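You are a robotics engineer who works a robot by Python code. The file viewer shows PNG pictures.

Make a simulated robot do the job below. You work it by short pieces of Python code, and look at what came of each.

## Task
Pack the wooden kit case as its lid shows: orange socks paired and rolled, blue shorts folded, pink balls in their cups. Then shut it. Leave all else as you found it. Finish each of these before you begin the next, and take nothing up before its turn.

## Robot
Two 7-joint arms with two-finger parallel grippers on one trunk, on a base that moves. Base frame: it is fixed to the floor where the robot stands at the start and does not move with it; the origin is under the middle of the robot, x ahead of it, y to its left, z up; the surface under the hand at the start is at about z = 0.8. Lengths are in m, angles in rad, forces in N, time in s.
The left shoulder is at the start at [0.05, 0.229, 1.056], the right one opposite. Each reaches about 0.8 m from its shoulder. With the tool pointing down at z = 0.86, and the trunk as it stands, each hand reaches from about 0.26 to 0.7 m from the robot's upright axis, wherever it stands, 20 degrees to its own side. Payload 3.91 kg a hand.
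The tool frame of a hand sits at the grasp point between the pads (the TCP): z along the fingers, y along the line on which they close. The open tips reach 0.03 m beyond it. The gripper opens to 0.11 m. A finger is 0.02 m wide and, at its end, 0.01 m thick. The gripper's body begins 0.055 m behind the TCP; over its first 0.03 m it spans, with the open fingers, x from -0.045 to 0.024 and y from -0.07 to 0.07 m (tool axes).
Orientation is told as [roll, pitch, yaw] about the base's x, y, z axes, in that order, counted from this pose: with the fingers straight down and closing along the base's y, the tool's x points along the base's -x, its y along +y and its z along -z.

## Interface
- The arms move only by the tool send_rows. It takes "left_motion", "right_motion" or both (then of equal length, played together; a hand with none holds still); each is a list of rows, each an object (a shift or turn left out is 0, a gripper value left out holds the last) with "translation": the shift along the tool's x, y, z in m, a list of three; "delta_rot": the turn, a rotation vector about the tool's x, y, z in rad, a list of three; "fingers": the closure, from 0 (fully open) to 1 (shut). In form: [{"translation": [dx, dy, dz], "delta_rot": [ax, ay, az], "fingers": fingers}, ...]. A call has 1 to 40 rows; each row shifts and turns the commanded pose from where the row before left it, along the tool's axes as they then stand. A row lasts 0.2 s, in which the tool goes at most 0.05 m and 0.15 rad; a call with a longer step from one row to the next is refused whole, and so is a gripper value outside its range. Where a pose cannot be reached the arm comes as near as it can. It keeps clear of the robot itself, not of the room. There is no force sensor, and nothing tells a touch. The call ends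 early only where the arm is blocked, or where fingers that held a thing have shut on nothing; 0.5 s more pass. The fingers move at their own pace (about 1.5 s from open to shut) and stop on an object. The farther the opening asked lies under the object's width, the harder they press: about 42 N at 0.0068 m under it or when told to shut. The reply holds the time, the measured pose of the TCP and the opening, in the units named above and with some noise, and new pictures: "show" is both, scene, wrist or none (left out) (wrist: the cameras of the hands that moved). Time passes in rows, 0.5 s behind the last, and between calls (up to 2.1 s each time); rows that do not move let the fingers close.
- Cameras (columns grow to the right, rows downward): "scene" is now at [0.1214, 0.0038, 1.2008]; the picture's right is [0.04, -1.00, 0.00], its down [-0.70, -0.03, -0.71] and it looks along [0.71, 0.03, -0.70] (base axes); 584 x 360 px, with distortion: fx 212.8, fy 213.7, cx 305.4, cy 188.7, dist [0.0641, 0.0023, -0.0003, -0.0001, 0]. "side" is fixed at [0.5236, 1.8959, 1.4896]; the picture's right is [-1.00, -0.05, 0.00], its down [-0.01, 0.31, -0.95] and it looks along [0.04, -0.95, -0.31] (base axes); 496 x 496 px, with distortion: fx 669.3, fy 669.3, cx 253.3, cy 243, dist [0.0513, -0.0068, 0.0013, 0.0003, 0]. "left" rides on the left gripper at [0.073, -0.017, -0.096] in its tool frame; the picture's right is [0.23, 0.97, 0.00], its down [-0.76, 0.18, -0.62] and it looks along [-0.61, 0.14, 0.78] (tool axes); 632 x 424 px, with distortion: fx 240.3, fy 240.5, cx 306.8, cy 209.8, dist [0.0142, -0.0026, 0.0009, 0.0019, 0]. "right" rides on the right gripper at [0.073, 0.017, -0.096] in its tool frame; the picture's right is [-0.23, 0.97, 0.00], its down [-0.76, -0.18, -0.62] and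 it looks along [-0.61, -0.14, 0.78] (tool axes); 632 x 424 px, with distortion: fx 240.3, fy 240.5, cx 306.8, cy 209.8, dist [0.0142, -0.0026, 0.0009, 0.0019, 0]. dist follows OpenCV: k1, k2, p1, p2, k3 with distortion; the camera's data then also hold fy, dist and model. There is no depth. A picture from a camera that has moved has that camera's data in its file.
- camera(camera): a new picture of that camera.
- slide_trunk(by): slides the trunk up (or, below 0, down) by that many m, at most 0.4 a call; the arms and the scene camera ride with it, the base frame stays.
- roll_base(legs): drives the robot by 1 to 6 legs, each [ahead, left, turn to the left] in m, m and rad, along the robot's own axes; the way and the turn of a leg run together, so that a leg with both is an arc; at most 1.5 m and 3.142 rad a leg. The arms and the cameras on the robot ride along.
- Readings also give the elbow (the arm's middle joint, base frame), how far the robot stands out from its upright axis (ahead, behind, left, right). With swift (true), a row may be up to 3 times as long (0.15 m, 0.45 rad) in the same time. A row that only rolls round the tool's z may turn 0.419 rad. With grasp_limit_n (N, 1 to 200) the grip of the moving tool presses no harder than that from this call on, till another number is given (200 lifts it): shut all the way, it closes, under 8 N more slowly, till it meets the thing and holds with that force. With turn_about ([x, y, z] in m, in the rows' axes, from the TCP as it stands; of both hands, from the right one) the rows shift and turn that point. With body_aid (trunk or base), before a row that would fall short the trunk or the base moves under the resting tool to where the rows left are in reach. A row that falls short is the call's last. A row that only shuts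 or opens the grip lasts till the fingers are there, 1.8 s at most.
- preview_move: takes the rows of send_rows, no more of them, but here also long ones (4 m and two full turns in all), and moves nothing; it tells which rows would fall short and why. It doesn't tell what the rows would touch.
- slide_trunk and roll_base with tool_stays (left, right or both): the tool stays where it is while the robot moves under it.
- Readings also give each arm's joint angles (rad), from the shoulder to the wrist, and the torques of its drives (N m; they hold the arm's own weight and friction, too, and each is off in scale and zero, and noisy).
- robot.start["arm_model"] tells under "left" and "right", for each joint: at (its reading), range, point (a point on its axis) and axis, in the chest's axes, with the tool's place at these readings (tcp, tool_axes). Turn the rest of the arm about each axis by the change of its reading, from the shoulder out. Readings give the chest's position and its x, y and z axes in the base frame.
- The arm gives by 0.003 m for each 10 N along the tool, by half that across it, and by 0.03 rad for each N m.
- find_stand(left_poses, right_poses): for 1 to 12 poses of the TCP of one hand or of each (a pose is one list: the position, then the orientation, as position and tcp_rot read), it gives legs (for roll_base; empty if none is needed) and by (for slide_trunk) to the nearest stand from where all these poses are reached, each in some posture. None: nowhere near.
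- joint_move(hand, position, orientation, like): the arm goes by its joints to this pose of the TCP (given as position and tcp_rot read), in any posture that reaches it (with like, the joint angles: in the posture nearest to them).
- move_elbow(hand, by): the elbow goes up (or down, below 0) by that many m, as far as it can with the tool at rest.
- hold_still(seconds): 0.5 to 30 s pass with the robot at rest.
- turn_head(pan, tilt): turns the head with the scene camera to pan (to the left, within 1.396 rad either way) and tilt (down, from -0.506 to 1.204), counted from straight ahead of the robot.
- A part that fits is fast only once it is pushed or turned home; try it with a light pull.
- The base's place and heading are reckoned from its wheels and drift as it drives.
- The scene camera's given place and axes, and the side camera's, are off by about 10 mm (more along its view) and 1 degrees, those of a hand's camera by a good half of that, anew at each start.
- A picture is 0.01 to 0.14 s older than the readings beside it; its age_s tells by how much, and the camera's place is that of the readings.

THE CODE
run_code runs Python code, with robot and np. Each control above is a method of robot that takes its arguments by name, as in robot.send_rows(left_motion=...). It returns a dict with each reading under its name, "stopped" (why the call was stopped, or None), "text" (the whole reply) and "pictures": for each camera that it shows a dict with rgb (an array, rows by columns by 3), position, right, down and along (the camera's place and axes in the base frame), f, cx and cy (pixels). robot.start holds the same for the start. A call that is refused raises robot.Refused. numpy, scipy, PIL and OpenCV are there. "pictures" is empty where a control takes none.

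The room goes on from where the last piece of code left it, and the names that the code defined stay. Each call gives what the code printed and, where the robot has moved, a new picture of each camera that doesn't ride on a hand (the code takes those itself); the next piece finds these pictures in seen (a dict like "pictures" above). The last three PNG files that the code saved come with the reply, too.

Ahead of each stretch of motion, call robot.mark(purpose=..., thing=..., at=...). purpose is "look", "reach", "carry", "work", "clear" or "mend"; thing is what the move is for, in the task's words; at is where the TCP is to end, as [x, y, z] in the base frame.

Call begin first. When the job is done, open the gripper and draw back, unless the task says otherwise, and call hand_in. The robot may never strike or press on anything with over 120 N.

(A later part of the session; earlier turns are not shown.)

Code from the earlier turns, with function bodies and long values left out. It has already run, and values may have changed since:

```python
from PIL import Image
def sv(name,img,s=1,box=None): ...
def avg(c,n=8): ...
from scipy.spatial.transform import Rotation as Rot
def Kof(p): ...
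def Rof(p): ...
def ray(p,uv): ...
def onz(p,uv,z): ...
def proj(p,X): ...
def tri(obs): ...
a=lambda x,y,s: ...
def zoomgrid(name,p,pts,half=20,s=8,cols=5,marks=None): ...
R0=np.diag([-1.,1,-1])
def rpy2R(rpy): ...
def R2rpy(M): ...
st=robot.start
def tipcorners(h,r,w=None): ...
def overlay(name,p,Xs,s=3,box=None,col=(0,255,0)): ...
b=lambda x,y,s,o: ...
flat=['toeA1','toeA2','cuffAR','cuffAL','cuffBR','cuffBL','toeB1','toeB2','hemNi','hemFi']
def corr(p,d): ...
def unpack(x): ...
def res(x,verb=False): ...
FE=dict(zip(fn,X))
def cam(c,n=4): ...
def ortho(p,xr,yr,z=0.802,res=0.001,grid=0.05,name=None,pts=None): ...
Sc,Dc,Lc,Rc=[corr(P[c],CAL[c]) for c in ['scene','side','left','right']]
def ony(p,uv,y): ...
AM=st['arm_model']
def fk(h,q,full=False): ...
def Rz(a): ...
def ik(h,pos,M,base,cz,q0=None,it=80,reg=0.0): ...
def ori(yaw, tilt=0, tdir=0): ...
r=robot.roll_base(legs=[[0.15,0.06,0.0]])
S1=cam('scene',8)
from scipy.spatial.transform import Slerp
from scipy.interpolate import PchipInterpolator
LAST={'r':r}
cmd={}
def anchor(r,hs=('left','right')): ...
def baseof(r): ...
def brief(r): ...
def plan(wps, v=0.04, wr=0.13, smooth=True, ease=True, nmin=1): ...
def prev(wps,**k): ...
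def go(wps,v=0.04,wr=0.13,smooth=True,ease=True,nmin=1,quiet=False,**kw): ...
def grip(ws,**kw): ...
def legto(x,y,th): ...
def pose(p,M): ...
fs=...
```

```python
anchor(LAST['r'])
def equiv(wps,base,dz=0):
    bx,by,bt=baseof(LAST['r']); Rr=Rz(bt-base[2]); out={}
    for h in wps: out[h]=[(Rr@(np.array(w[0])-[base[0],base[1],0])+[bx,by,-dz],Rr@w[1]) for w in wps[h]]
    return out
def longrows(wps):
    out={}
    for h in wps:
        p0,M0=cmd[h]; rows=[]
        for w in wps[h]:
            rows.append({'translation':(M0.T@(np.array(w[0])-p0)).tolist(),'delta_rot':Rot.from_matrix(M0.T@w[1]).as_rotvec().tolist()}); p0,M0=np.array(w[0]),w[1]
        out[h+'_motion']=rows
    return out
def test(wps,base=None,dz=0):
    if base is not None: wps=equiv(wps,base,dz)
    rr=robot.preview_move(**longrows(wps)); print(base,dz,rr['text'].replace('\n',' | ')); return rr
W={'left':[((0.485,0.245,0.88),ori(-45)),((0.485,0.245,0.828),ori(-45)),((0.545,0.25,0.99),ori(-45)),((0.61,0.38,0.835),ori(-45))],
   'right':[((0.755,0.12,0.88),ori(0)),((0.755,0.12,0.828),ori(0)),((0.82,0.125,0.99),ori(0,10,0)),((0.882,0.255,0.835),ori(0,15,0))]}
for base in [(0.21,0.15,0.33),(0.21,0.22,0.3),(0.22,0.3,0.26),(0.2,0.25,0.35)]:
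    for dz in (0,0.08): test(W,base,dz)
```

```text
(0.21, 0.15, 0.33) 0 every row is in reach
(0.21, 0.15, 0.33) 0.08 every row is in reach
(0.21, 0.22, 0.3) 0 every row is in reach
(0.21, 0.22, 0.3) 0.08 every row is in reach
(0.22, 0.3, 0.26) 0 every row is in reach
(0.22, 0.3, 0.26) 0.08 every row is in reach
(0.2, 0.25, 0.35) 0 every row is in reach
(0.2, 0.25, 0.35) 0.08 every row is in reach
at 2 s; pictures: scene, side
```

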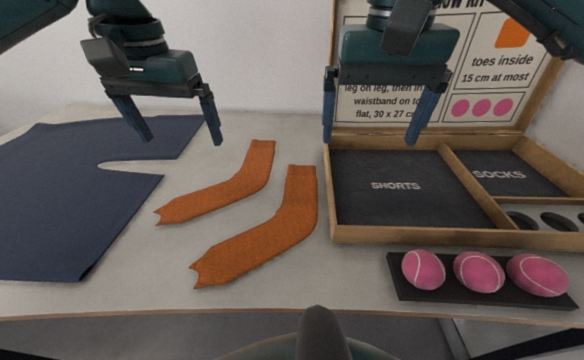

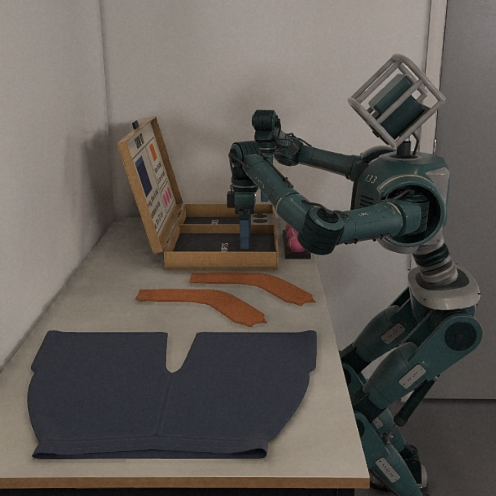

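```python
robot.mark(purpose="reach",thing="orange socks",at=[0.57,0.52,1.01])
r=robot.roll_base(legs=[legto(0.21,0.17,0.30)]); LAST['r']=r; anchor(r); brief(r)
S2,L2,R2=cam('scene',6),cam('left'),cam('right')
fp=[FE[k] for k in flat+['hemN','FLb']]
ims=[ortho(p,(0.35,0.95),(-0.1,0.5),pts=fp) for p in (S2,L2,R2)]
Image.fromarray(np.hstack(ims)).save('o.png')
```

```text
t 3.5 stopped None base [0.209 0.171 0.298] chest [0.21  0.17  1.056]
 left: [0.5736 0.5202 1.0084] rpy [-0.007  0.003  0.298] w 0.1099 q [ 1.6   0.8  -1.14  1.73  1.67 -2.    0.96] tq [13.5 -0.3  6.  -0.6  0.2 -0.   0.1] el [0.35 0.67 1.07] dev [0. 0. 0.]
 right: [0.6248 0.2178 1.0507] rpy [-0.007 -0.007  0.299] w 0.1099 q [ 1.73  0.41 -1.16  1.7  -1.36  2.02 -1.78] tq [ 7.2  1.5  4.  -1.5 -0.1  0.2 -0. ] el [ 0.63 -0.05  1.11] dev [0. 0. 0.]
at 3 s; pictures: scene, side, o.png
```

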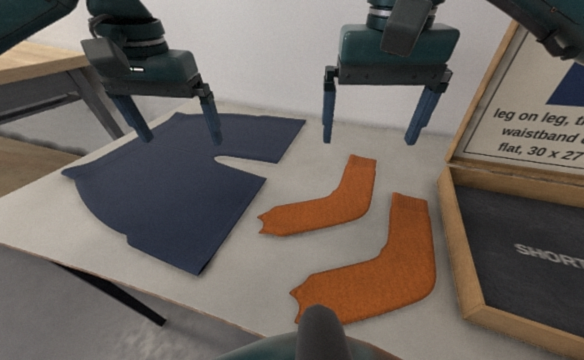

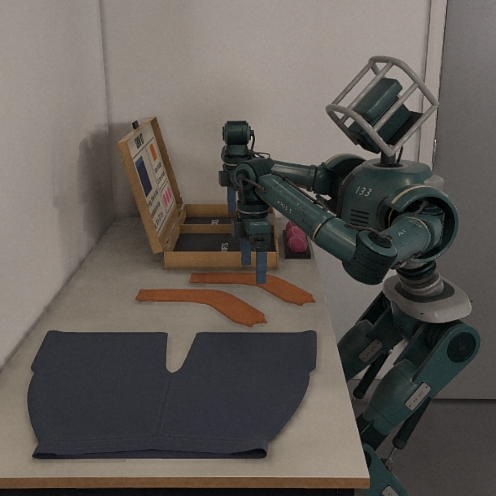

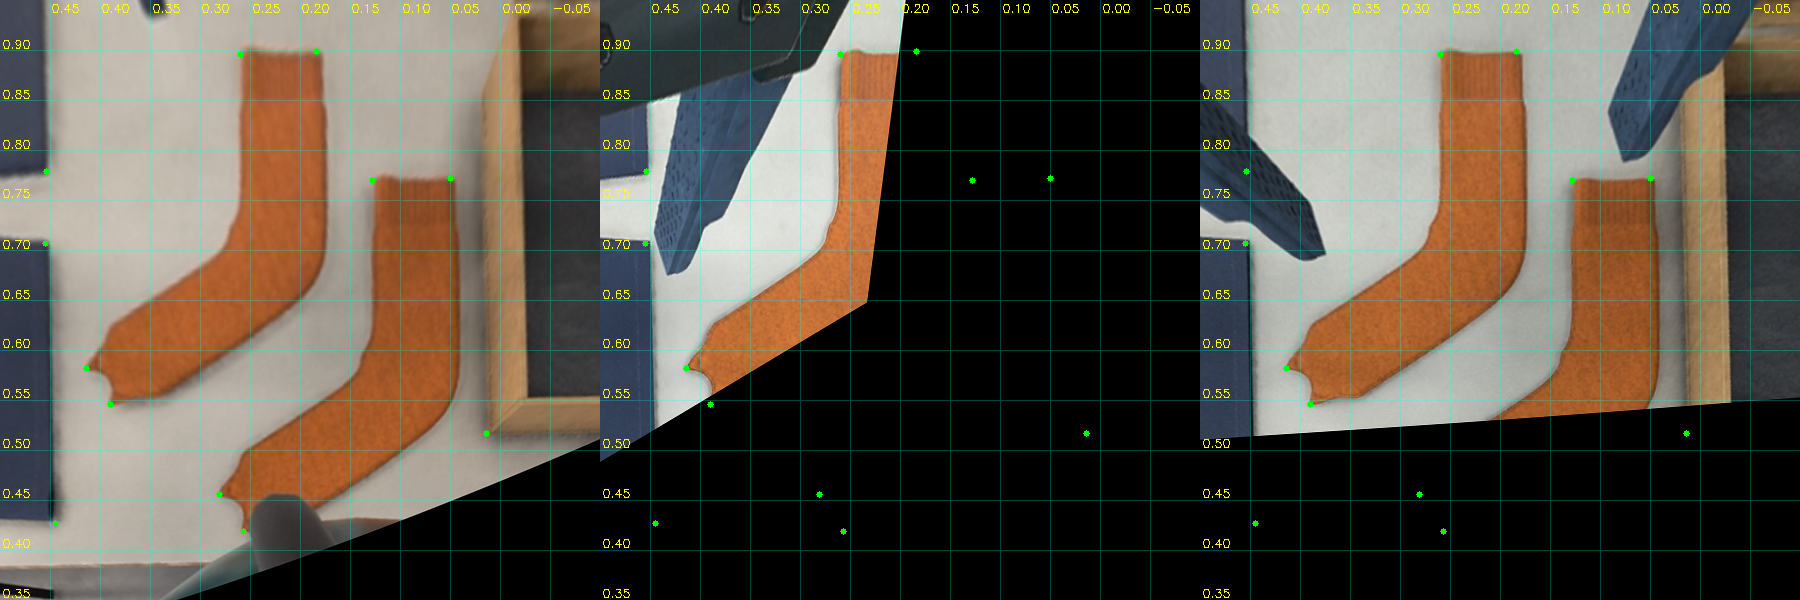

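```python
gL=np.array([0.494,0.247]); gR=np.array([0.752,0.120]); ML=ori(-53); MR=ori(0)
robot.mark(purpose="reach",thing="orange sock (near one), toe and cuff",at=[0.494,0.247,0.83])
r=go({'left':[((*(gL+[0.02,0.05]),0.91),ori(-40),0.032),((*gL,0.842),ML,0.032)],
      'right':[((*(gR+[-0.02,0.015]),0.91),ori(3),0.032),((*gR,0.842),MR,0.032)]})
L3,R3=cam('left'),cam('right')
sv('l.png',L3['rgb'],2); sv('r.png',R3['rgb'],2)
```

```text
t 6.3 stopped None base [0.209 0.171 0.298] chest [0.21  0.17  1.055]
 left: [0.494  0.247  0.8426] rpy [ 0.     0.002 -0.926] w 0.0324 q [ 1.53  0.24 -1.61  2.08  1.51 -1.55  0.62] tq [11.6  0.   6.2 -0.3  0.2  0.   0.1] el [0.47 0.55 1.04] dev [0.  0.  0.6]
 right: [0.7521 0.1201 0.842 ] rpy [-0.003  0.004  0.003] w 0.0317 q [ 1.55  0.73 -1.61  1.59 -1.59  1.52 -1.99] tq [ 8.2  0.6  4.4  0.2 -0.1  0.2  0. ] el [ 0.62 -0.15  1.05] dev [0.1 0.1 0. ]
at 6 s; pictures: scene, side, l.png, r.png
```

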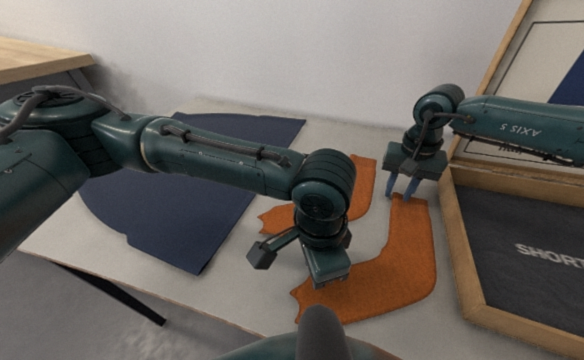

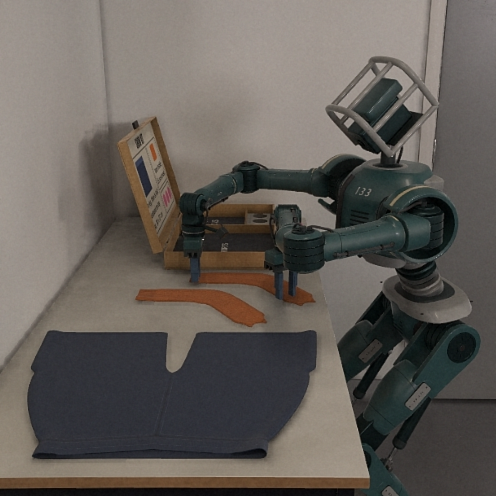

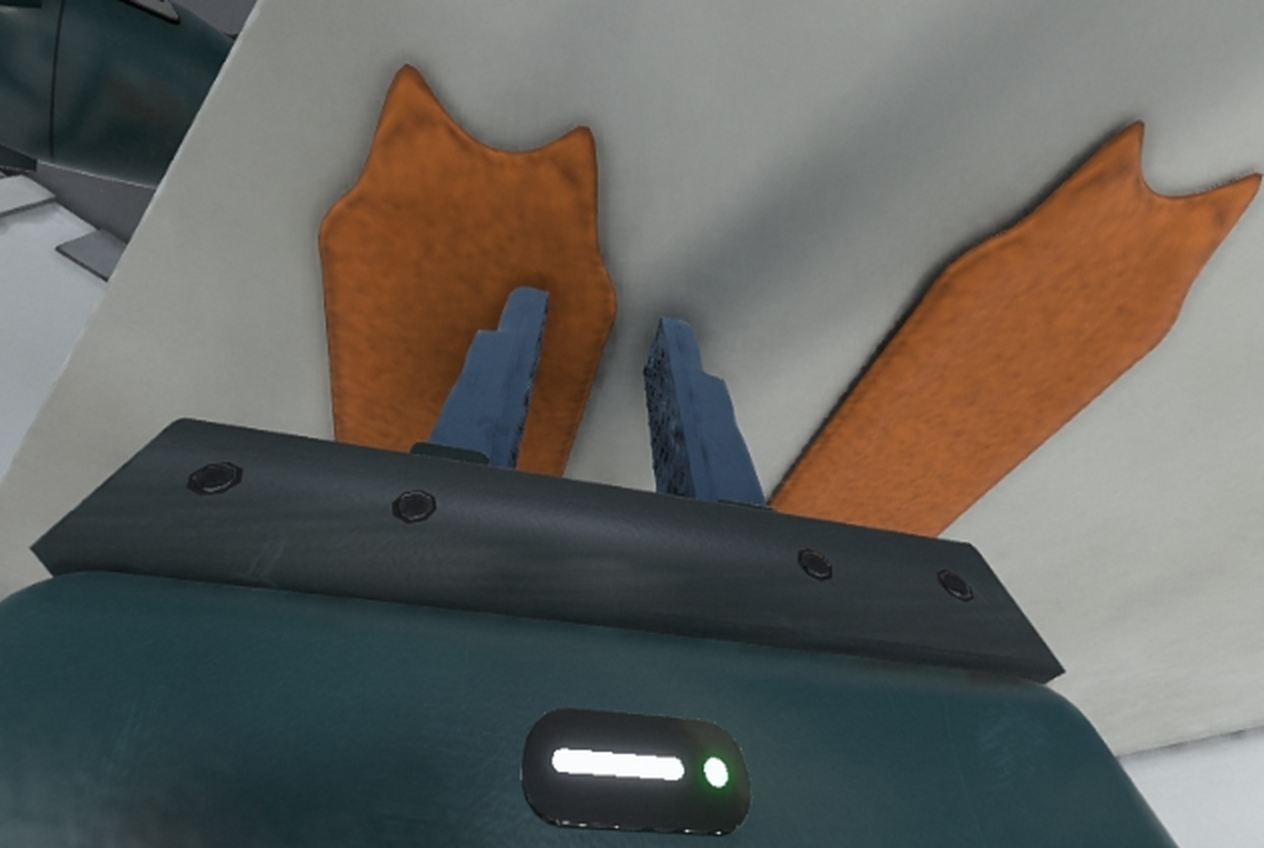

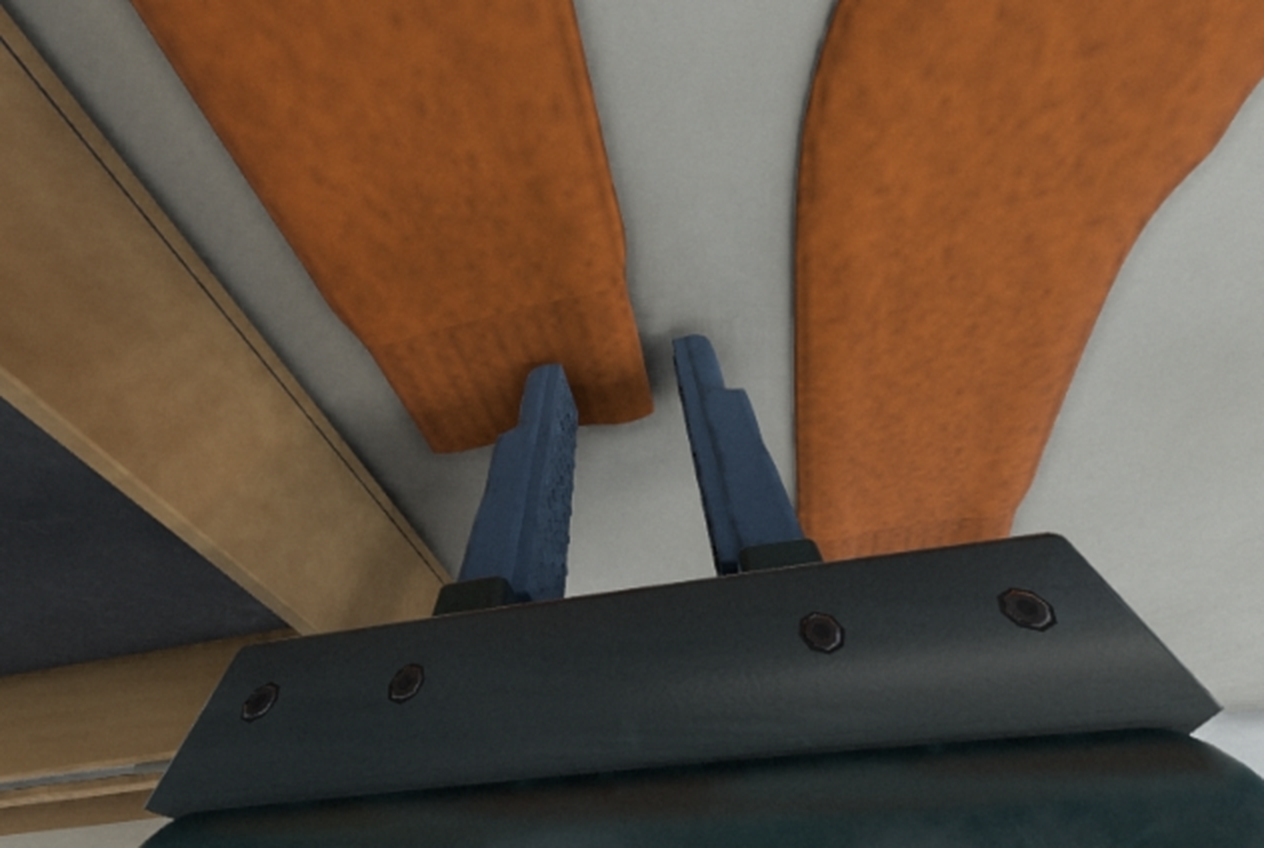

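```python
def force(r,h,r0):
    q=r[h+'_joint angles']; P_,M,pts,axs=fk(h,q,True)
    J=np.cross(axs,P_-pts)  # 7x3
    dt=np.array(r[h+'_joint torques'])-np.array(r0[h+'_joint torques'])
    return Rz(baseof(r)[2])@np.linalg.lstsq(J,-dt,rcond=None)[0]
r0=LAST['r']
r=go({'left':[((*gL,0.8265),ML)],'right':[((*gR,0.8275),MR)]},v=0.006)
for h in('left','right'): print(h,force(r,h,r0))
L3,R3=cam('left'),cam('right')
def two(name,A,B,s=3,box=(160,60,470,290)):
    Image.fromarray(np.hstack([np.array(Image.fromarray(p['rgb']).crop(box).resize(((box[2]-box[0])*s,(box[3]-box[1])*s),Image.LANCZOS)) for p in (A,B)])).save(name)
two('lr.png',L3,R3)
```

```text
t 7.5 stopped None base [0.209 0.171 0.298] chest [0.208 0.17  1.055]
 left: [0.4938 0.247  0.8314] rpy [-0.002 -0.002 -0.925] w 0.0322 q [ 1.51  0.24 -1.63  2.08  1.48 -1.53  0.61] tq [ 8.   0.2  3.2 -0.8 -0.   0.5  0. ] el [0.47 0.55 1.04] dev [-0.2  0.   4.9]
 right: [0.7521 0.1211 0.8337] rpy [-0.007 -0.003  0.003] w 0.0317 q [ 1.53  0.73 -1.61  1.59 -1.61  1.51 -1.98] tq [ 4.3 -0.3  2.  -0.5 -0.2 -0.3  0. ] el [ 0.62 -0.14  1.04] dev [0.1 1.1 6.2]
left [-1.0123  1.7735 13.1957]
right [-2.8566 -2.8464 10.3504]
at 8 s; pictures: scene, side, lr.png
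```

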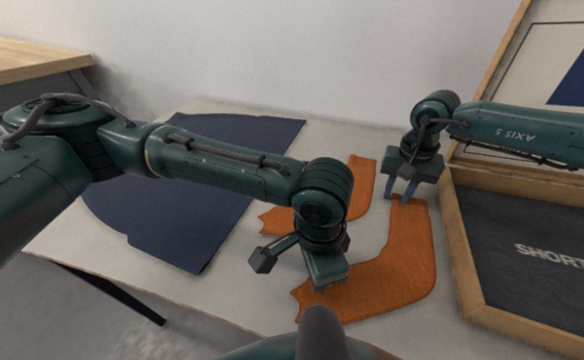

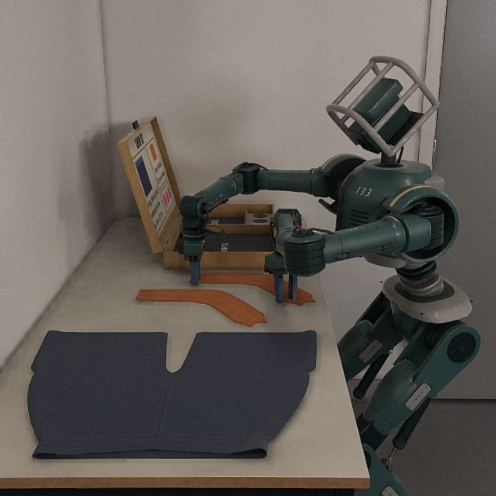

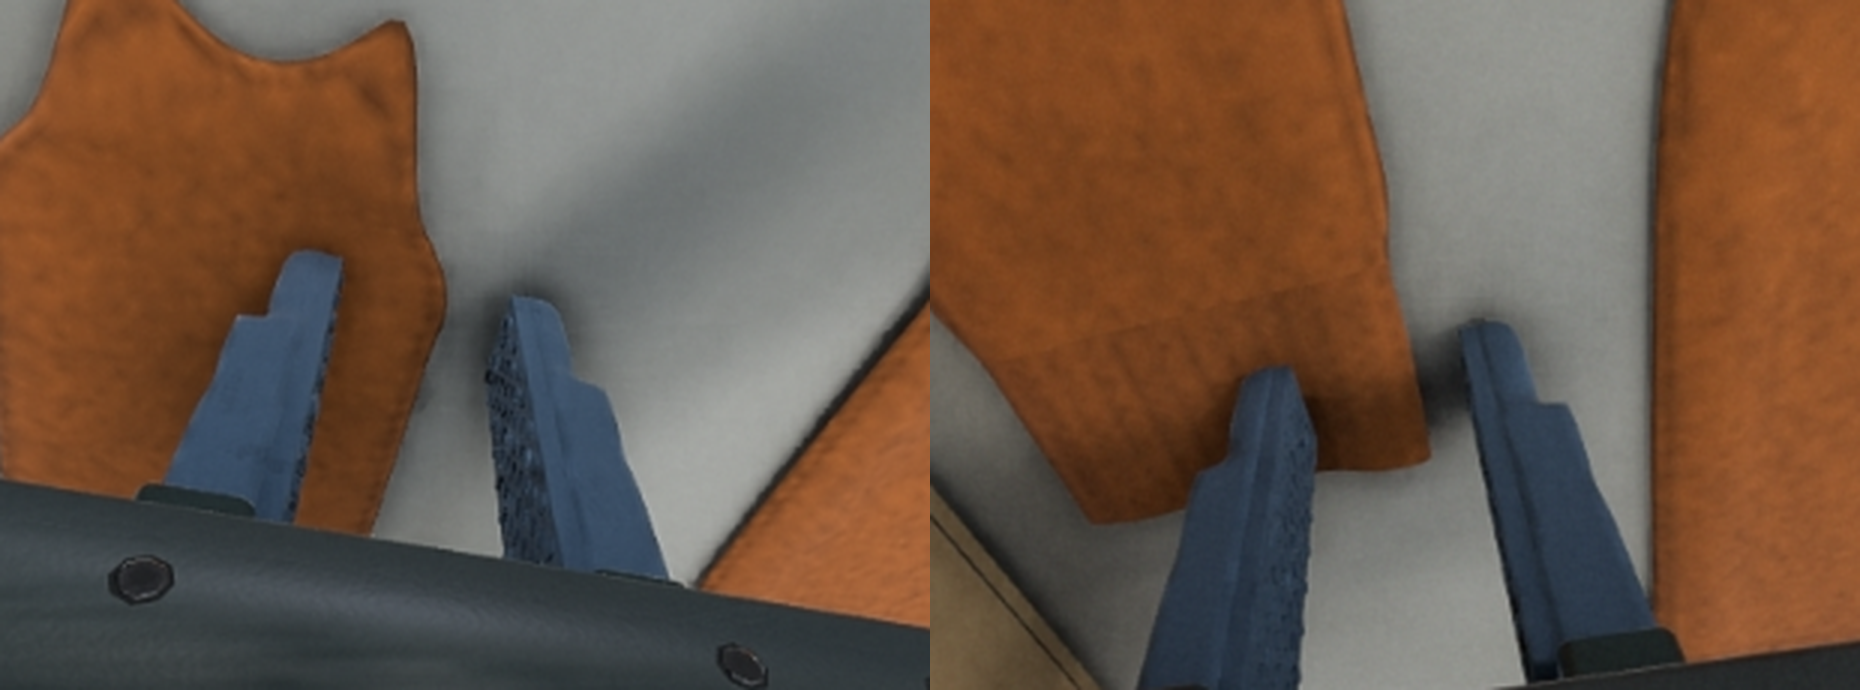

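```python
robot.mark(purpose="work",thing="orange sock: pinch its edge",at=[0.494,0.247,0.83])
r=grip({'left':0,'right':0})
L3,R3=cam('left'),cam('right')
two('lr.png',L3,R3)
```

```text
t 8.5 stopped None base [0.209 0.171 0.298] chest [0.208 0.17  1.055]
 left: [0.4931 0.2457 0.8313] rpy [-0.005 -0.007 -0.925] w 0.0 q [ 1.51  0.24 -1.63  2.08  1.48 -1.52  0.62] tq [ 9.2  0.4  2.4 -0.7 -0.4 -0.3  0.1] el [0.46 0.55 1.03] dev [-0.9 -1.3  4.8]
 right: [0.7524 0.1202 0.8336] rpy [ 0.    -0.009  0.002] w 0.0024 q [ 1.53  0.73 -1.61  1.59 -1.61  1.5  -1.98] tq [ 3.8  1.3  2.3  0.6  0.1  0.  -0.1] el [ 0.61 -0.15  1.04] dev [0.4 0.2 6.1]
at 9 s; pictures: scene, side, lr.png
```

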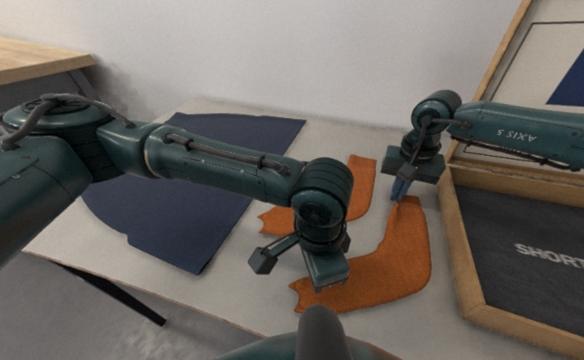

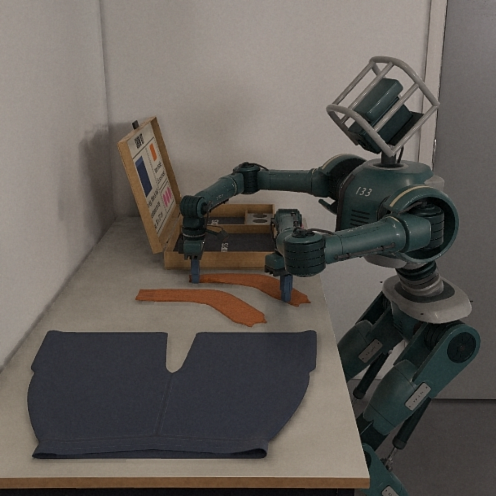

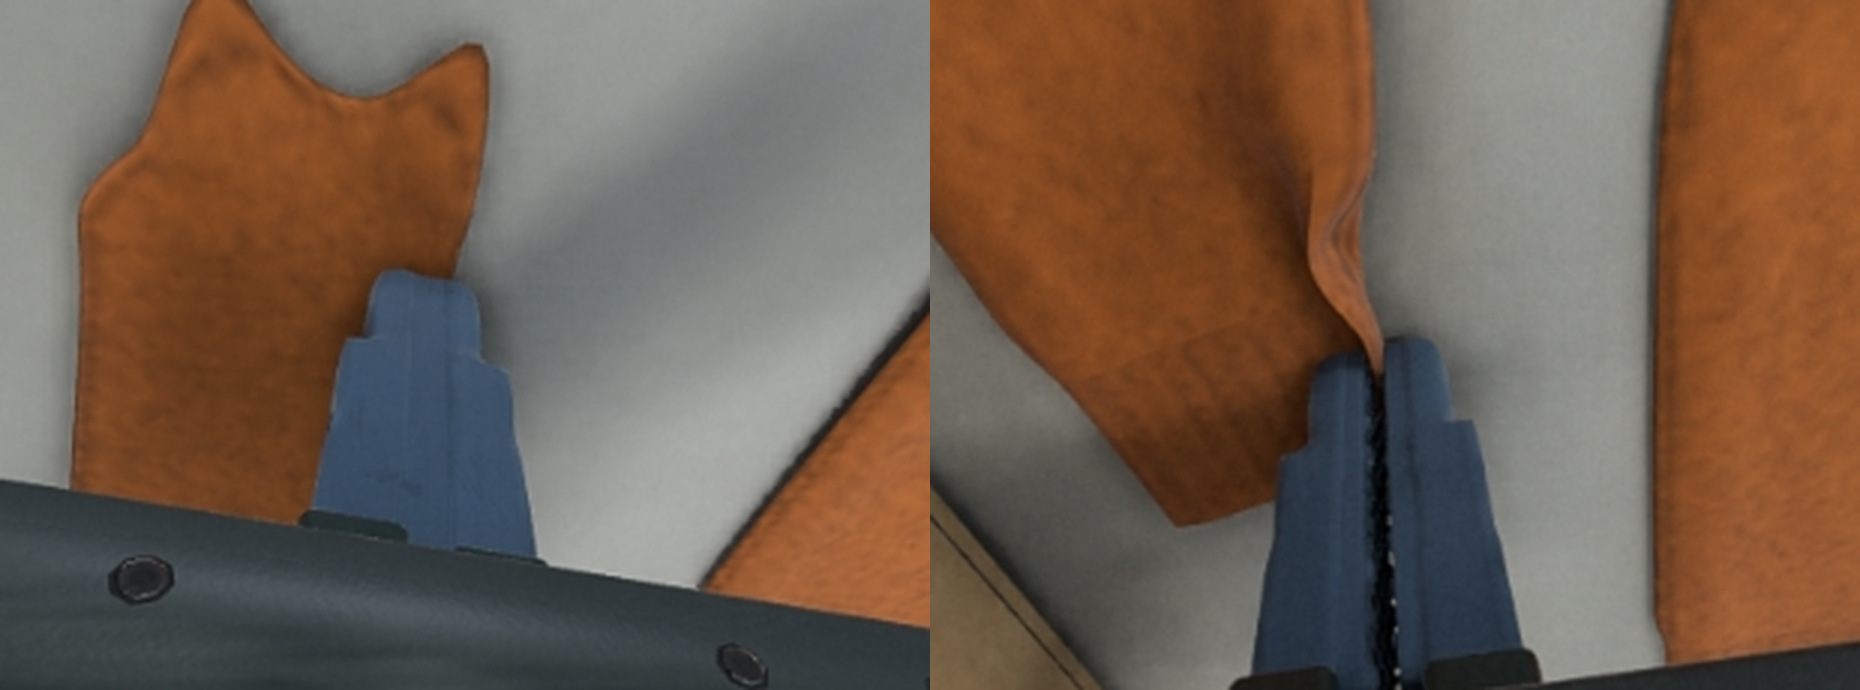

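```python
robot.mark(purpose="mend",thing="orange sock: pinch the toe end anew",at=[0.478,0.235,0.83])
nin=np.array([-0.799,-0.602])
gL2=gL+nin*0.021
r=go({'left':[((*gL,0.840),ML,0.0)]},v=0.015,quiet=True)
r=go({'left':[((*gL2,0.841),ML,0.044)]},v=0.008)
L3=cam('left')
fpr=lambda c,M,w:[np.r_[c,0]+M@[x,s*(w/2+d),0] for x in(-.01,.01) for s in(-1,1) for d in(0,.01)]
ortho(L3,(0.40,0.60),(0.12,0.36),res=0.0003,grid=0.01,name='o.png',pts=fpr(gL2,ML,0.044))
```

```text
t 10.7 stopped None base [0.209 0.171 0.298] chest [0.209 0.17  1.055]
 left: [0.4765 0.2347 0.8412] rpy [ 0.    -0.004 -0.925] w 0.0442 q [ 1.52  0.2  -1.61  2.12  1.5  -1.55  0.69] tq [11.1 -0.1  5.7  0.4  0.2  0.1 -0. ] el [0.47 0.54 1.04] dev [-0.7  0.3  0.2]
 right: [0.7525 0.1202 0.8336] rpy [ 0.    -0.009  0.002] w 0.0024 q [ 1.53  0.73 -1.61  1.59 -1.61  1.5  -1.98] tq [ 4.3  0.7  2.  -0.   0.   0.  -0. ] el [ 0.61 -0.15  1.04] dev [0.5 0.2 6.1]
at 11 s; pictures: scene, side, o.png
```

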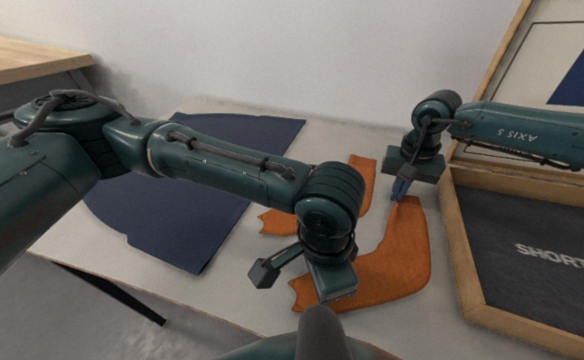

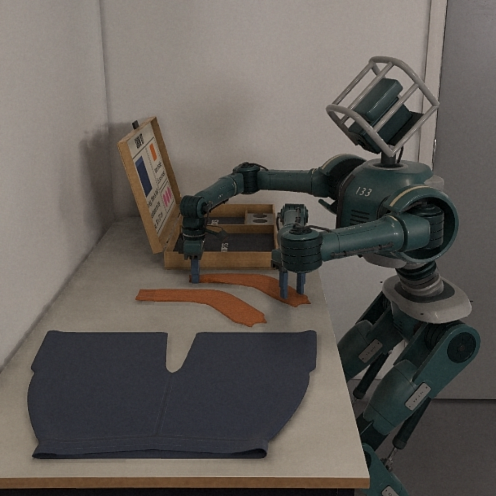

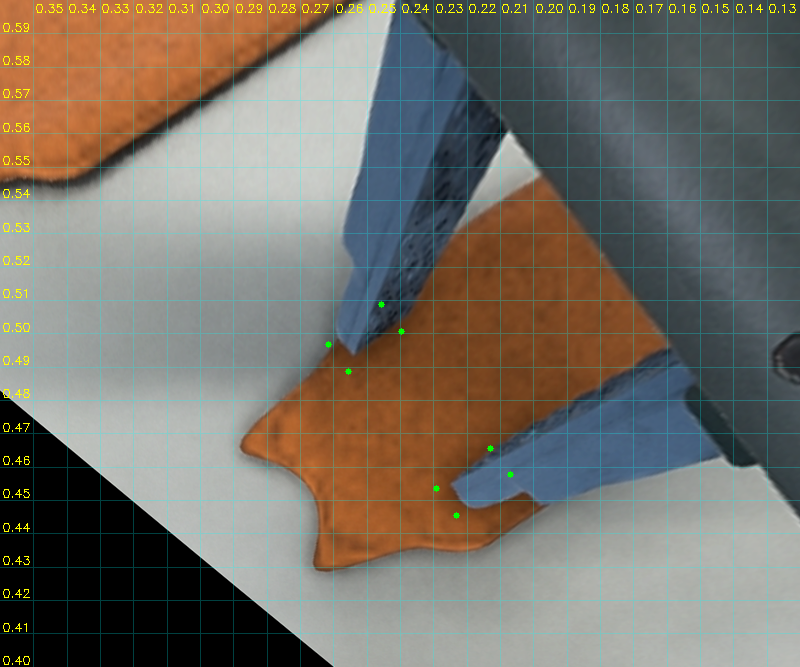

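```python
r=go({'left':[((*gL2,0.828),ML)]},v=0.007)
r=grip({'left':0})
L3,R3=cam('left'),cam('right')
two('lr.png',L3,R3)
```

```text
t 11.6 stopped None base [0.209 0.171 0.298] chest [0.209 0.17  1.055]
 left: [0.4765 0.2348 0.8317] rpy [-0.002 -0.005 -0.927] w 0.0439 q [ 1.5   0.21 -1.63  2.12  1.47 -1.54  0.69] tq [ 9.4  0.2  4.3 -0.4 -0.1  0.1  0. ] el [0.47 0.54 1.03] dev [-0.7  0.4  3.7]
 right: [0.7524 0.1202 0.8336] rpy [ 0.    -0.009  0.002] w 0.0024 q [ 1.53  0.73 -1.61  1.59 -1.61  1.5  -1.98] tq [ 3.7  0.4  1.8  0.2  0.   0.  -0. ] el [ 0.61 -0.15  1.04] dev [0.4 0.2 6.1]
t 13.0 stopped None base [0.209 0.171 0.298] chest [0.209 0.17  1.055]
 left: [0.4768 0.2343 0.8316] rpy [-0.002 -0.005 -0.928] w 0.0031 q [ 1.5   0.21 -1.63  2.12  1.47 -1.54  0.69] tq [9.2 0.7 3.7 0.4 0.3 0.  0.1] el [0.47 0.54 1.03] dev [-0.4 -0.1  3.6]
 right: [0.7525 0.1202 0.8336] rpy [ 0.    -0.009  0.002] w 0.0024 q [ 1.53  0.73 -1.61  1.59 -1.61  1.5  -1.98] tq [ 4.5  0.8  1.7  0.2  0.   0.  -0. ] el [ 0.61 -0.15  1.04] dev [0.5 0.2 6.1]
at 13 s; pictures: scene, side, lr.png
```

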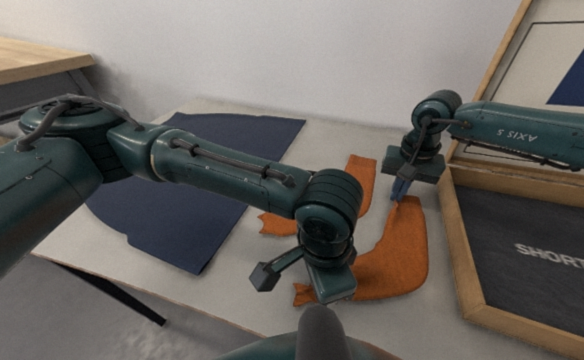

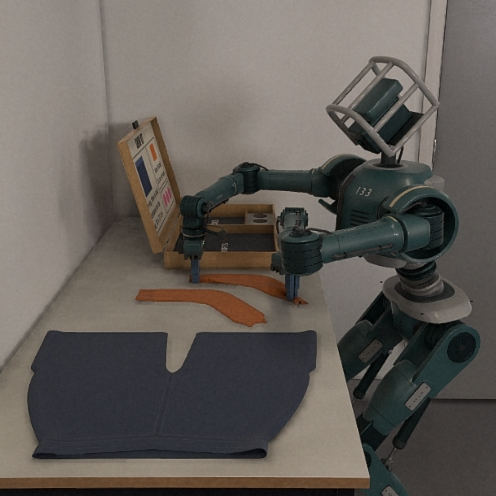

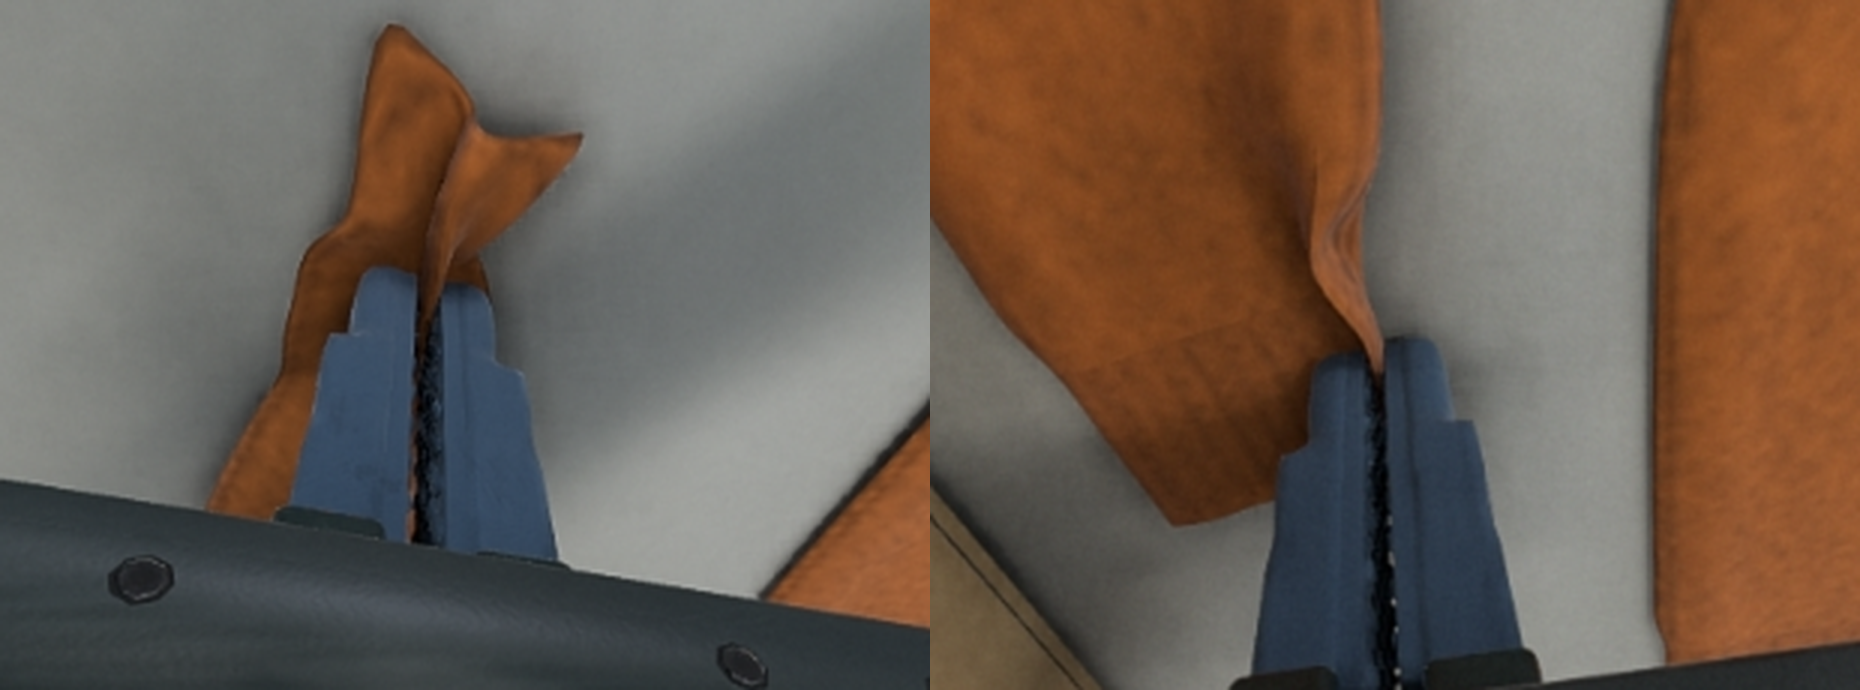

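```python
FL_=np.array([0.595,0.361]); FR_=np.array([0.877,0.245]); nh=np.array([-0.38,-0.925])
robot.mark(purpose="carry",thing="orange sock onto its mate",at=[0.595,0.361,0.836])
hL=FL_+nh*0.115; hR=FR_+nh*0.115
r=go({'left':[((*(gL2+[0.005,0]),0.88),ML),((*((gL2+hL)/2),0.96),ML),((*hL,0.975),ML)],
      'right':[((*(gR+[0.005,0]),0.88),MR),((*((gR+hR)/2),0.96),ori(0,3,0)),((*hR,0.975),ori(0,6,0))]},v=0.025)
D3=cam('side'); sv('d.png',D3['rgb'],5,(100,150,360,360))
S3=cam('scene'); sv('s.png',S3['rgb'],4,(200,60,500,330))
```

```text
t 15.9 stopped None base [0.209 0.171 0.298] chest [0.21  0.17  1.056]
 left: [0.5511 0.2552 0.9754] rpy [ 0.    -0.004 -0.93 ] w 0.0031 q [ 1.72  0.22 -1.37  1.83  1.78 -1.75  0.42] tq [12.7  1.1  6.1 -1.2  0.1  0.   0. ] el [0.47 0.54 1.11] dev [-0.2  0.6  0.4]
 right: [0.8335 0.1388 0.975 ] rpy [ 0.    -0.101  0.002] w 0.0024 q [ 1.75  0.54 -1.52  1.18 -1.57  1.7  -2.21] tq [ 9.3  1.2  3.8 -0.5 -0.2  0.2 -0. ] el [ 0.63 -0.09  1.11] dev [0.2 0.2 0. ]
at 16 s; pictures: scene, side, d.png, s.png
```

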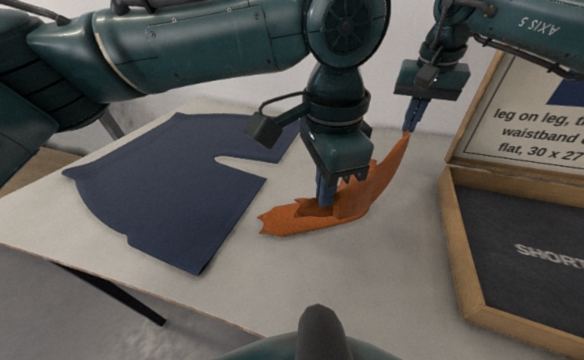

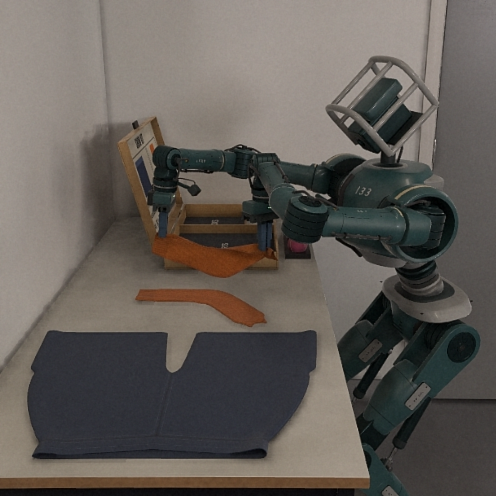

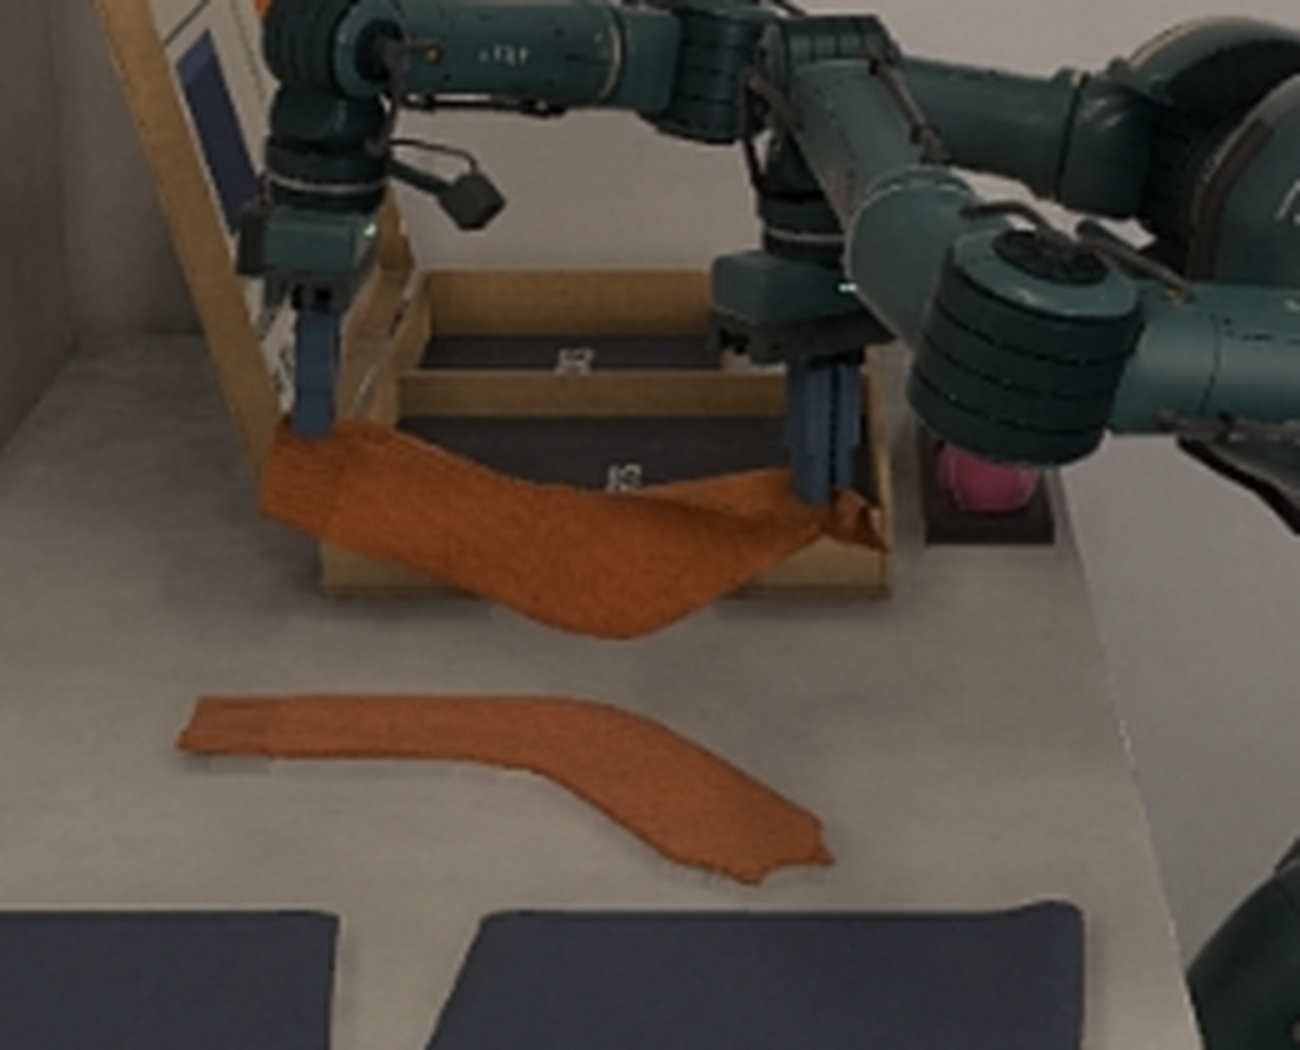

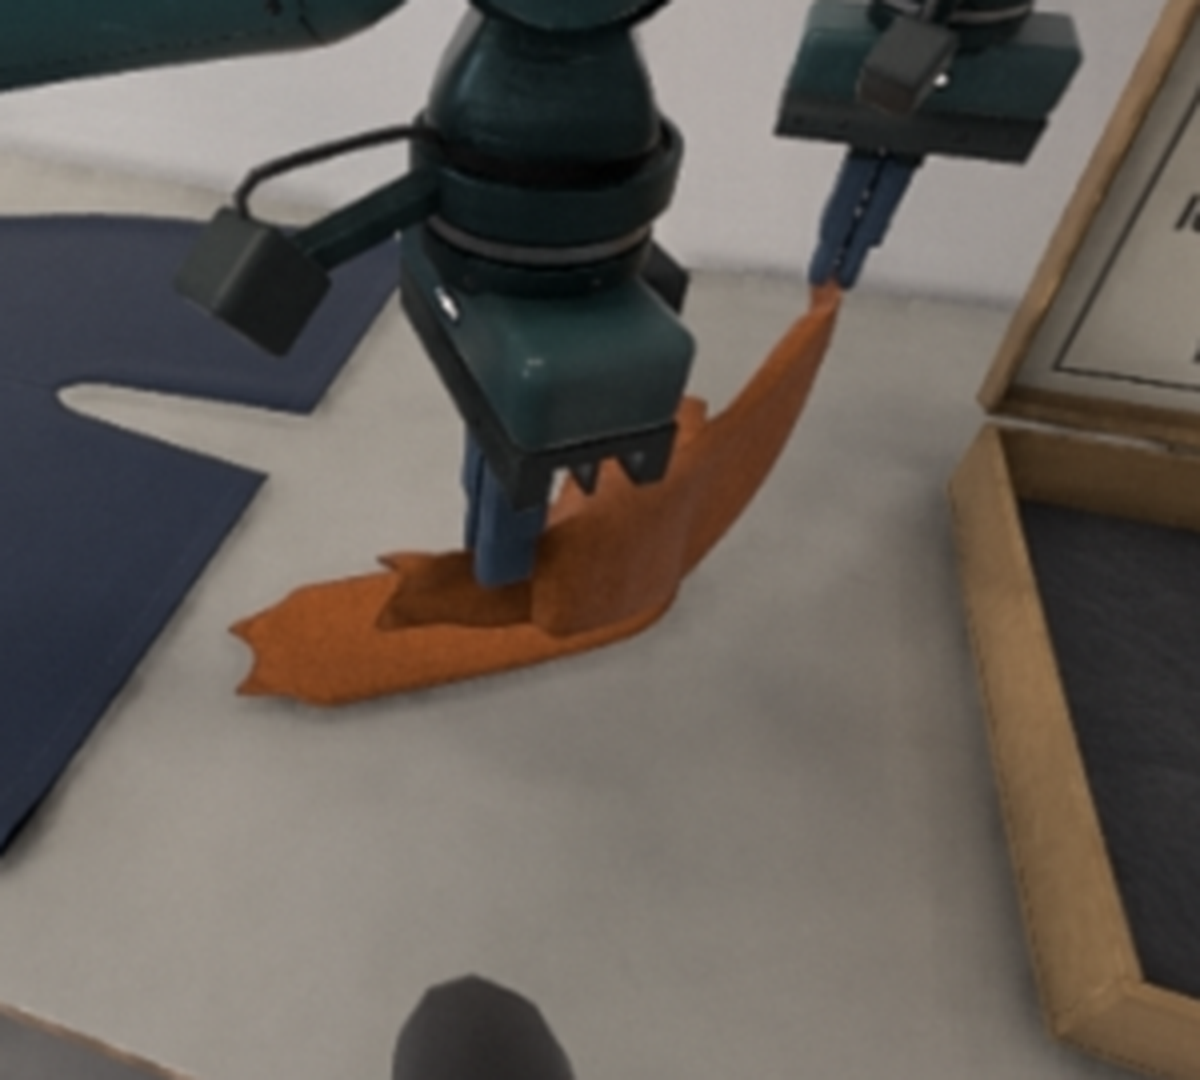

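```python
print(ony(D3,(224,277.6),0.197))
wl=[((*hL,0.94),ML),((*(FL_+nh*0.065),0.91),ML),((*(FL_+nh*0.02),0.868),ML),((*FL_,0.839),ML)]
wr_=[((*hR,0.94),ori(0,6,0)),((*(FR_+nh*0.065),0.91),ori(0,8,0)),((*(FR_+nh*0.02),0.868),ori(0,11,0)),((*(FR_-[0.006,0]),0.843),ori(0,12,0))]
test({'left':wl,'right':wr_})
r=go({'left':wl,'right':wr_},v=0.02)
D3=cam('side'); sv('d.png',D3['rgb'],5,(100,150,360,360))
L3,R3,S3=cam('left'),cam('right'),cam('scene')
two('lr.png',L3,R3,2,(90,0,530,290))
ortho(S3,(0.45,0.95),(0.05,0.5),res=0.0006,name='o.png',pts=[FE[k] for k in flat])
```

```text
[0.6631 0.197  0.8424]
None 0 every row is in reach
t 18.8 stopped None base [0.209 0.171 0.298] chest [0.21  0.17  1.054]
 left: [0.5949 0.3612 0.8393] rpy [ 0.     0.004 -0.923] w 0.0031 q [ 1.5   0.48 -1.57  1.81  1.5  -1.56  0.11] tq [13.3  0.8  6.1 -0.2  0.   0.   0. ] el [0.42 0.61 1.03] dev [-0.1  0.2  0.3]
 right: [0.8703 0.2446 0.8421] rpy [ 0.003 -0.204  0.004] w 0.0024 q [ 1.54  0.18 -1.6   0.79 -1.73  1.39 -2.22] tq [10.9  1.5  2.9 -0.7 -0.3  0.1  0. ] el [0.63 0.02 1.04] dev [-0.7 -0.4 -0.9]
at 19 s; pictures: scene, side, d.png, lr.png, o.png
```

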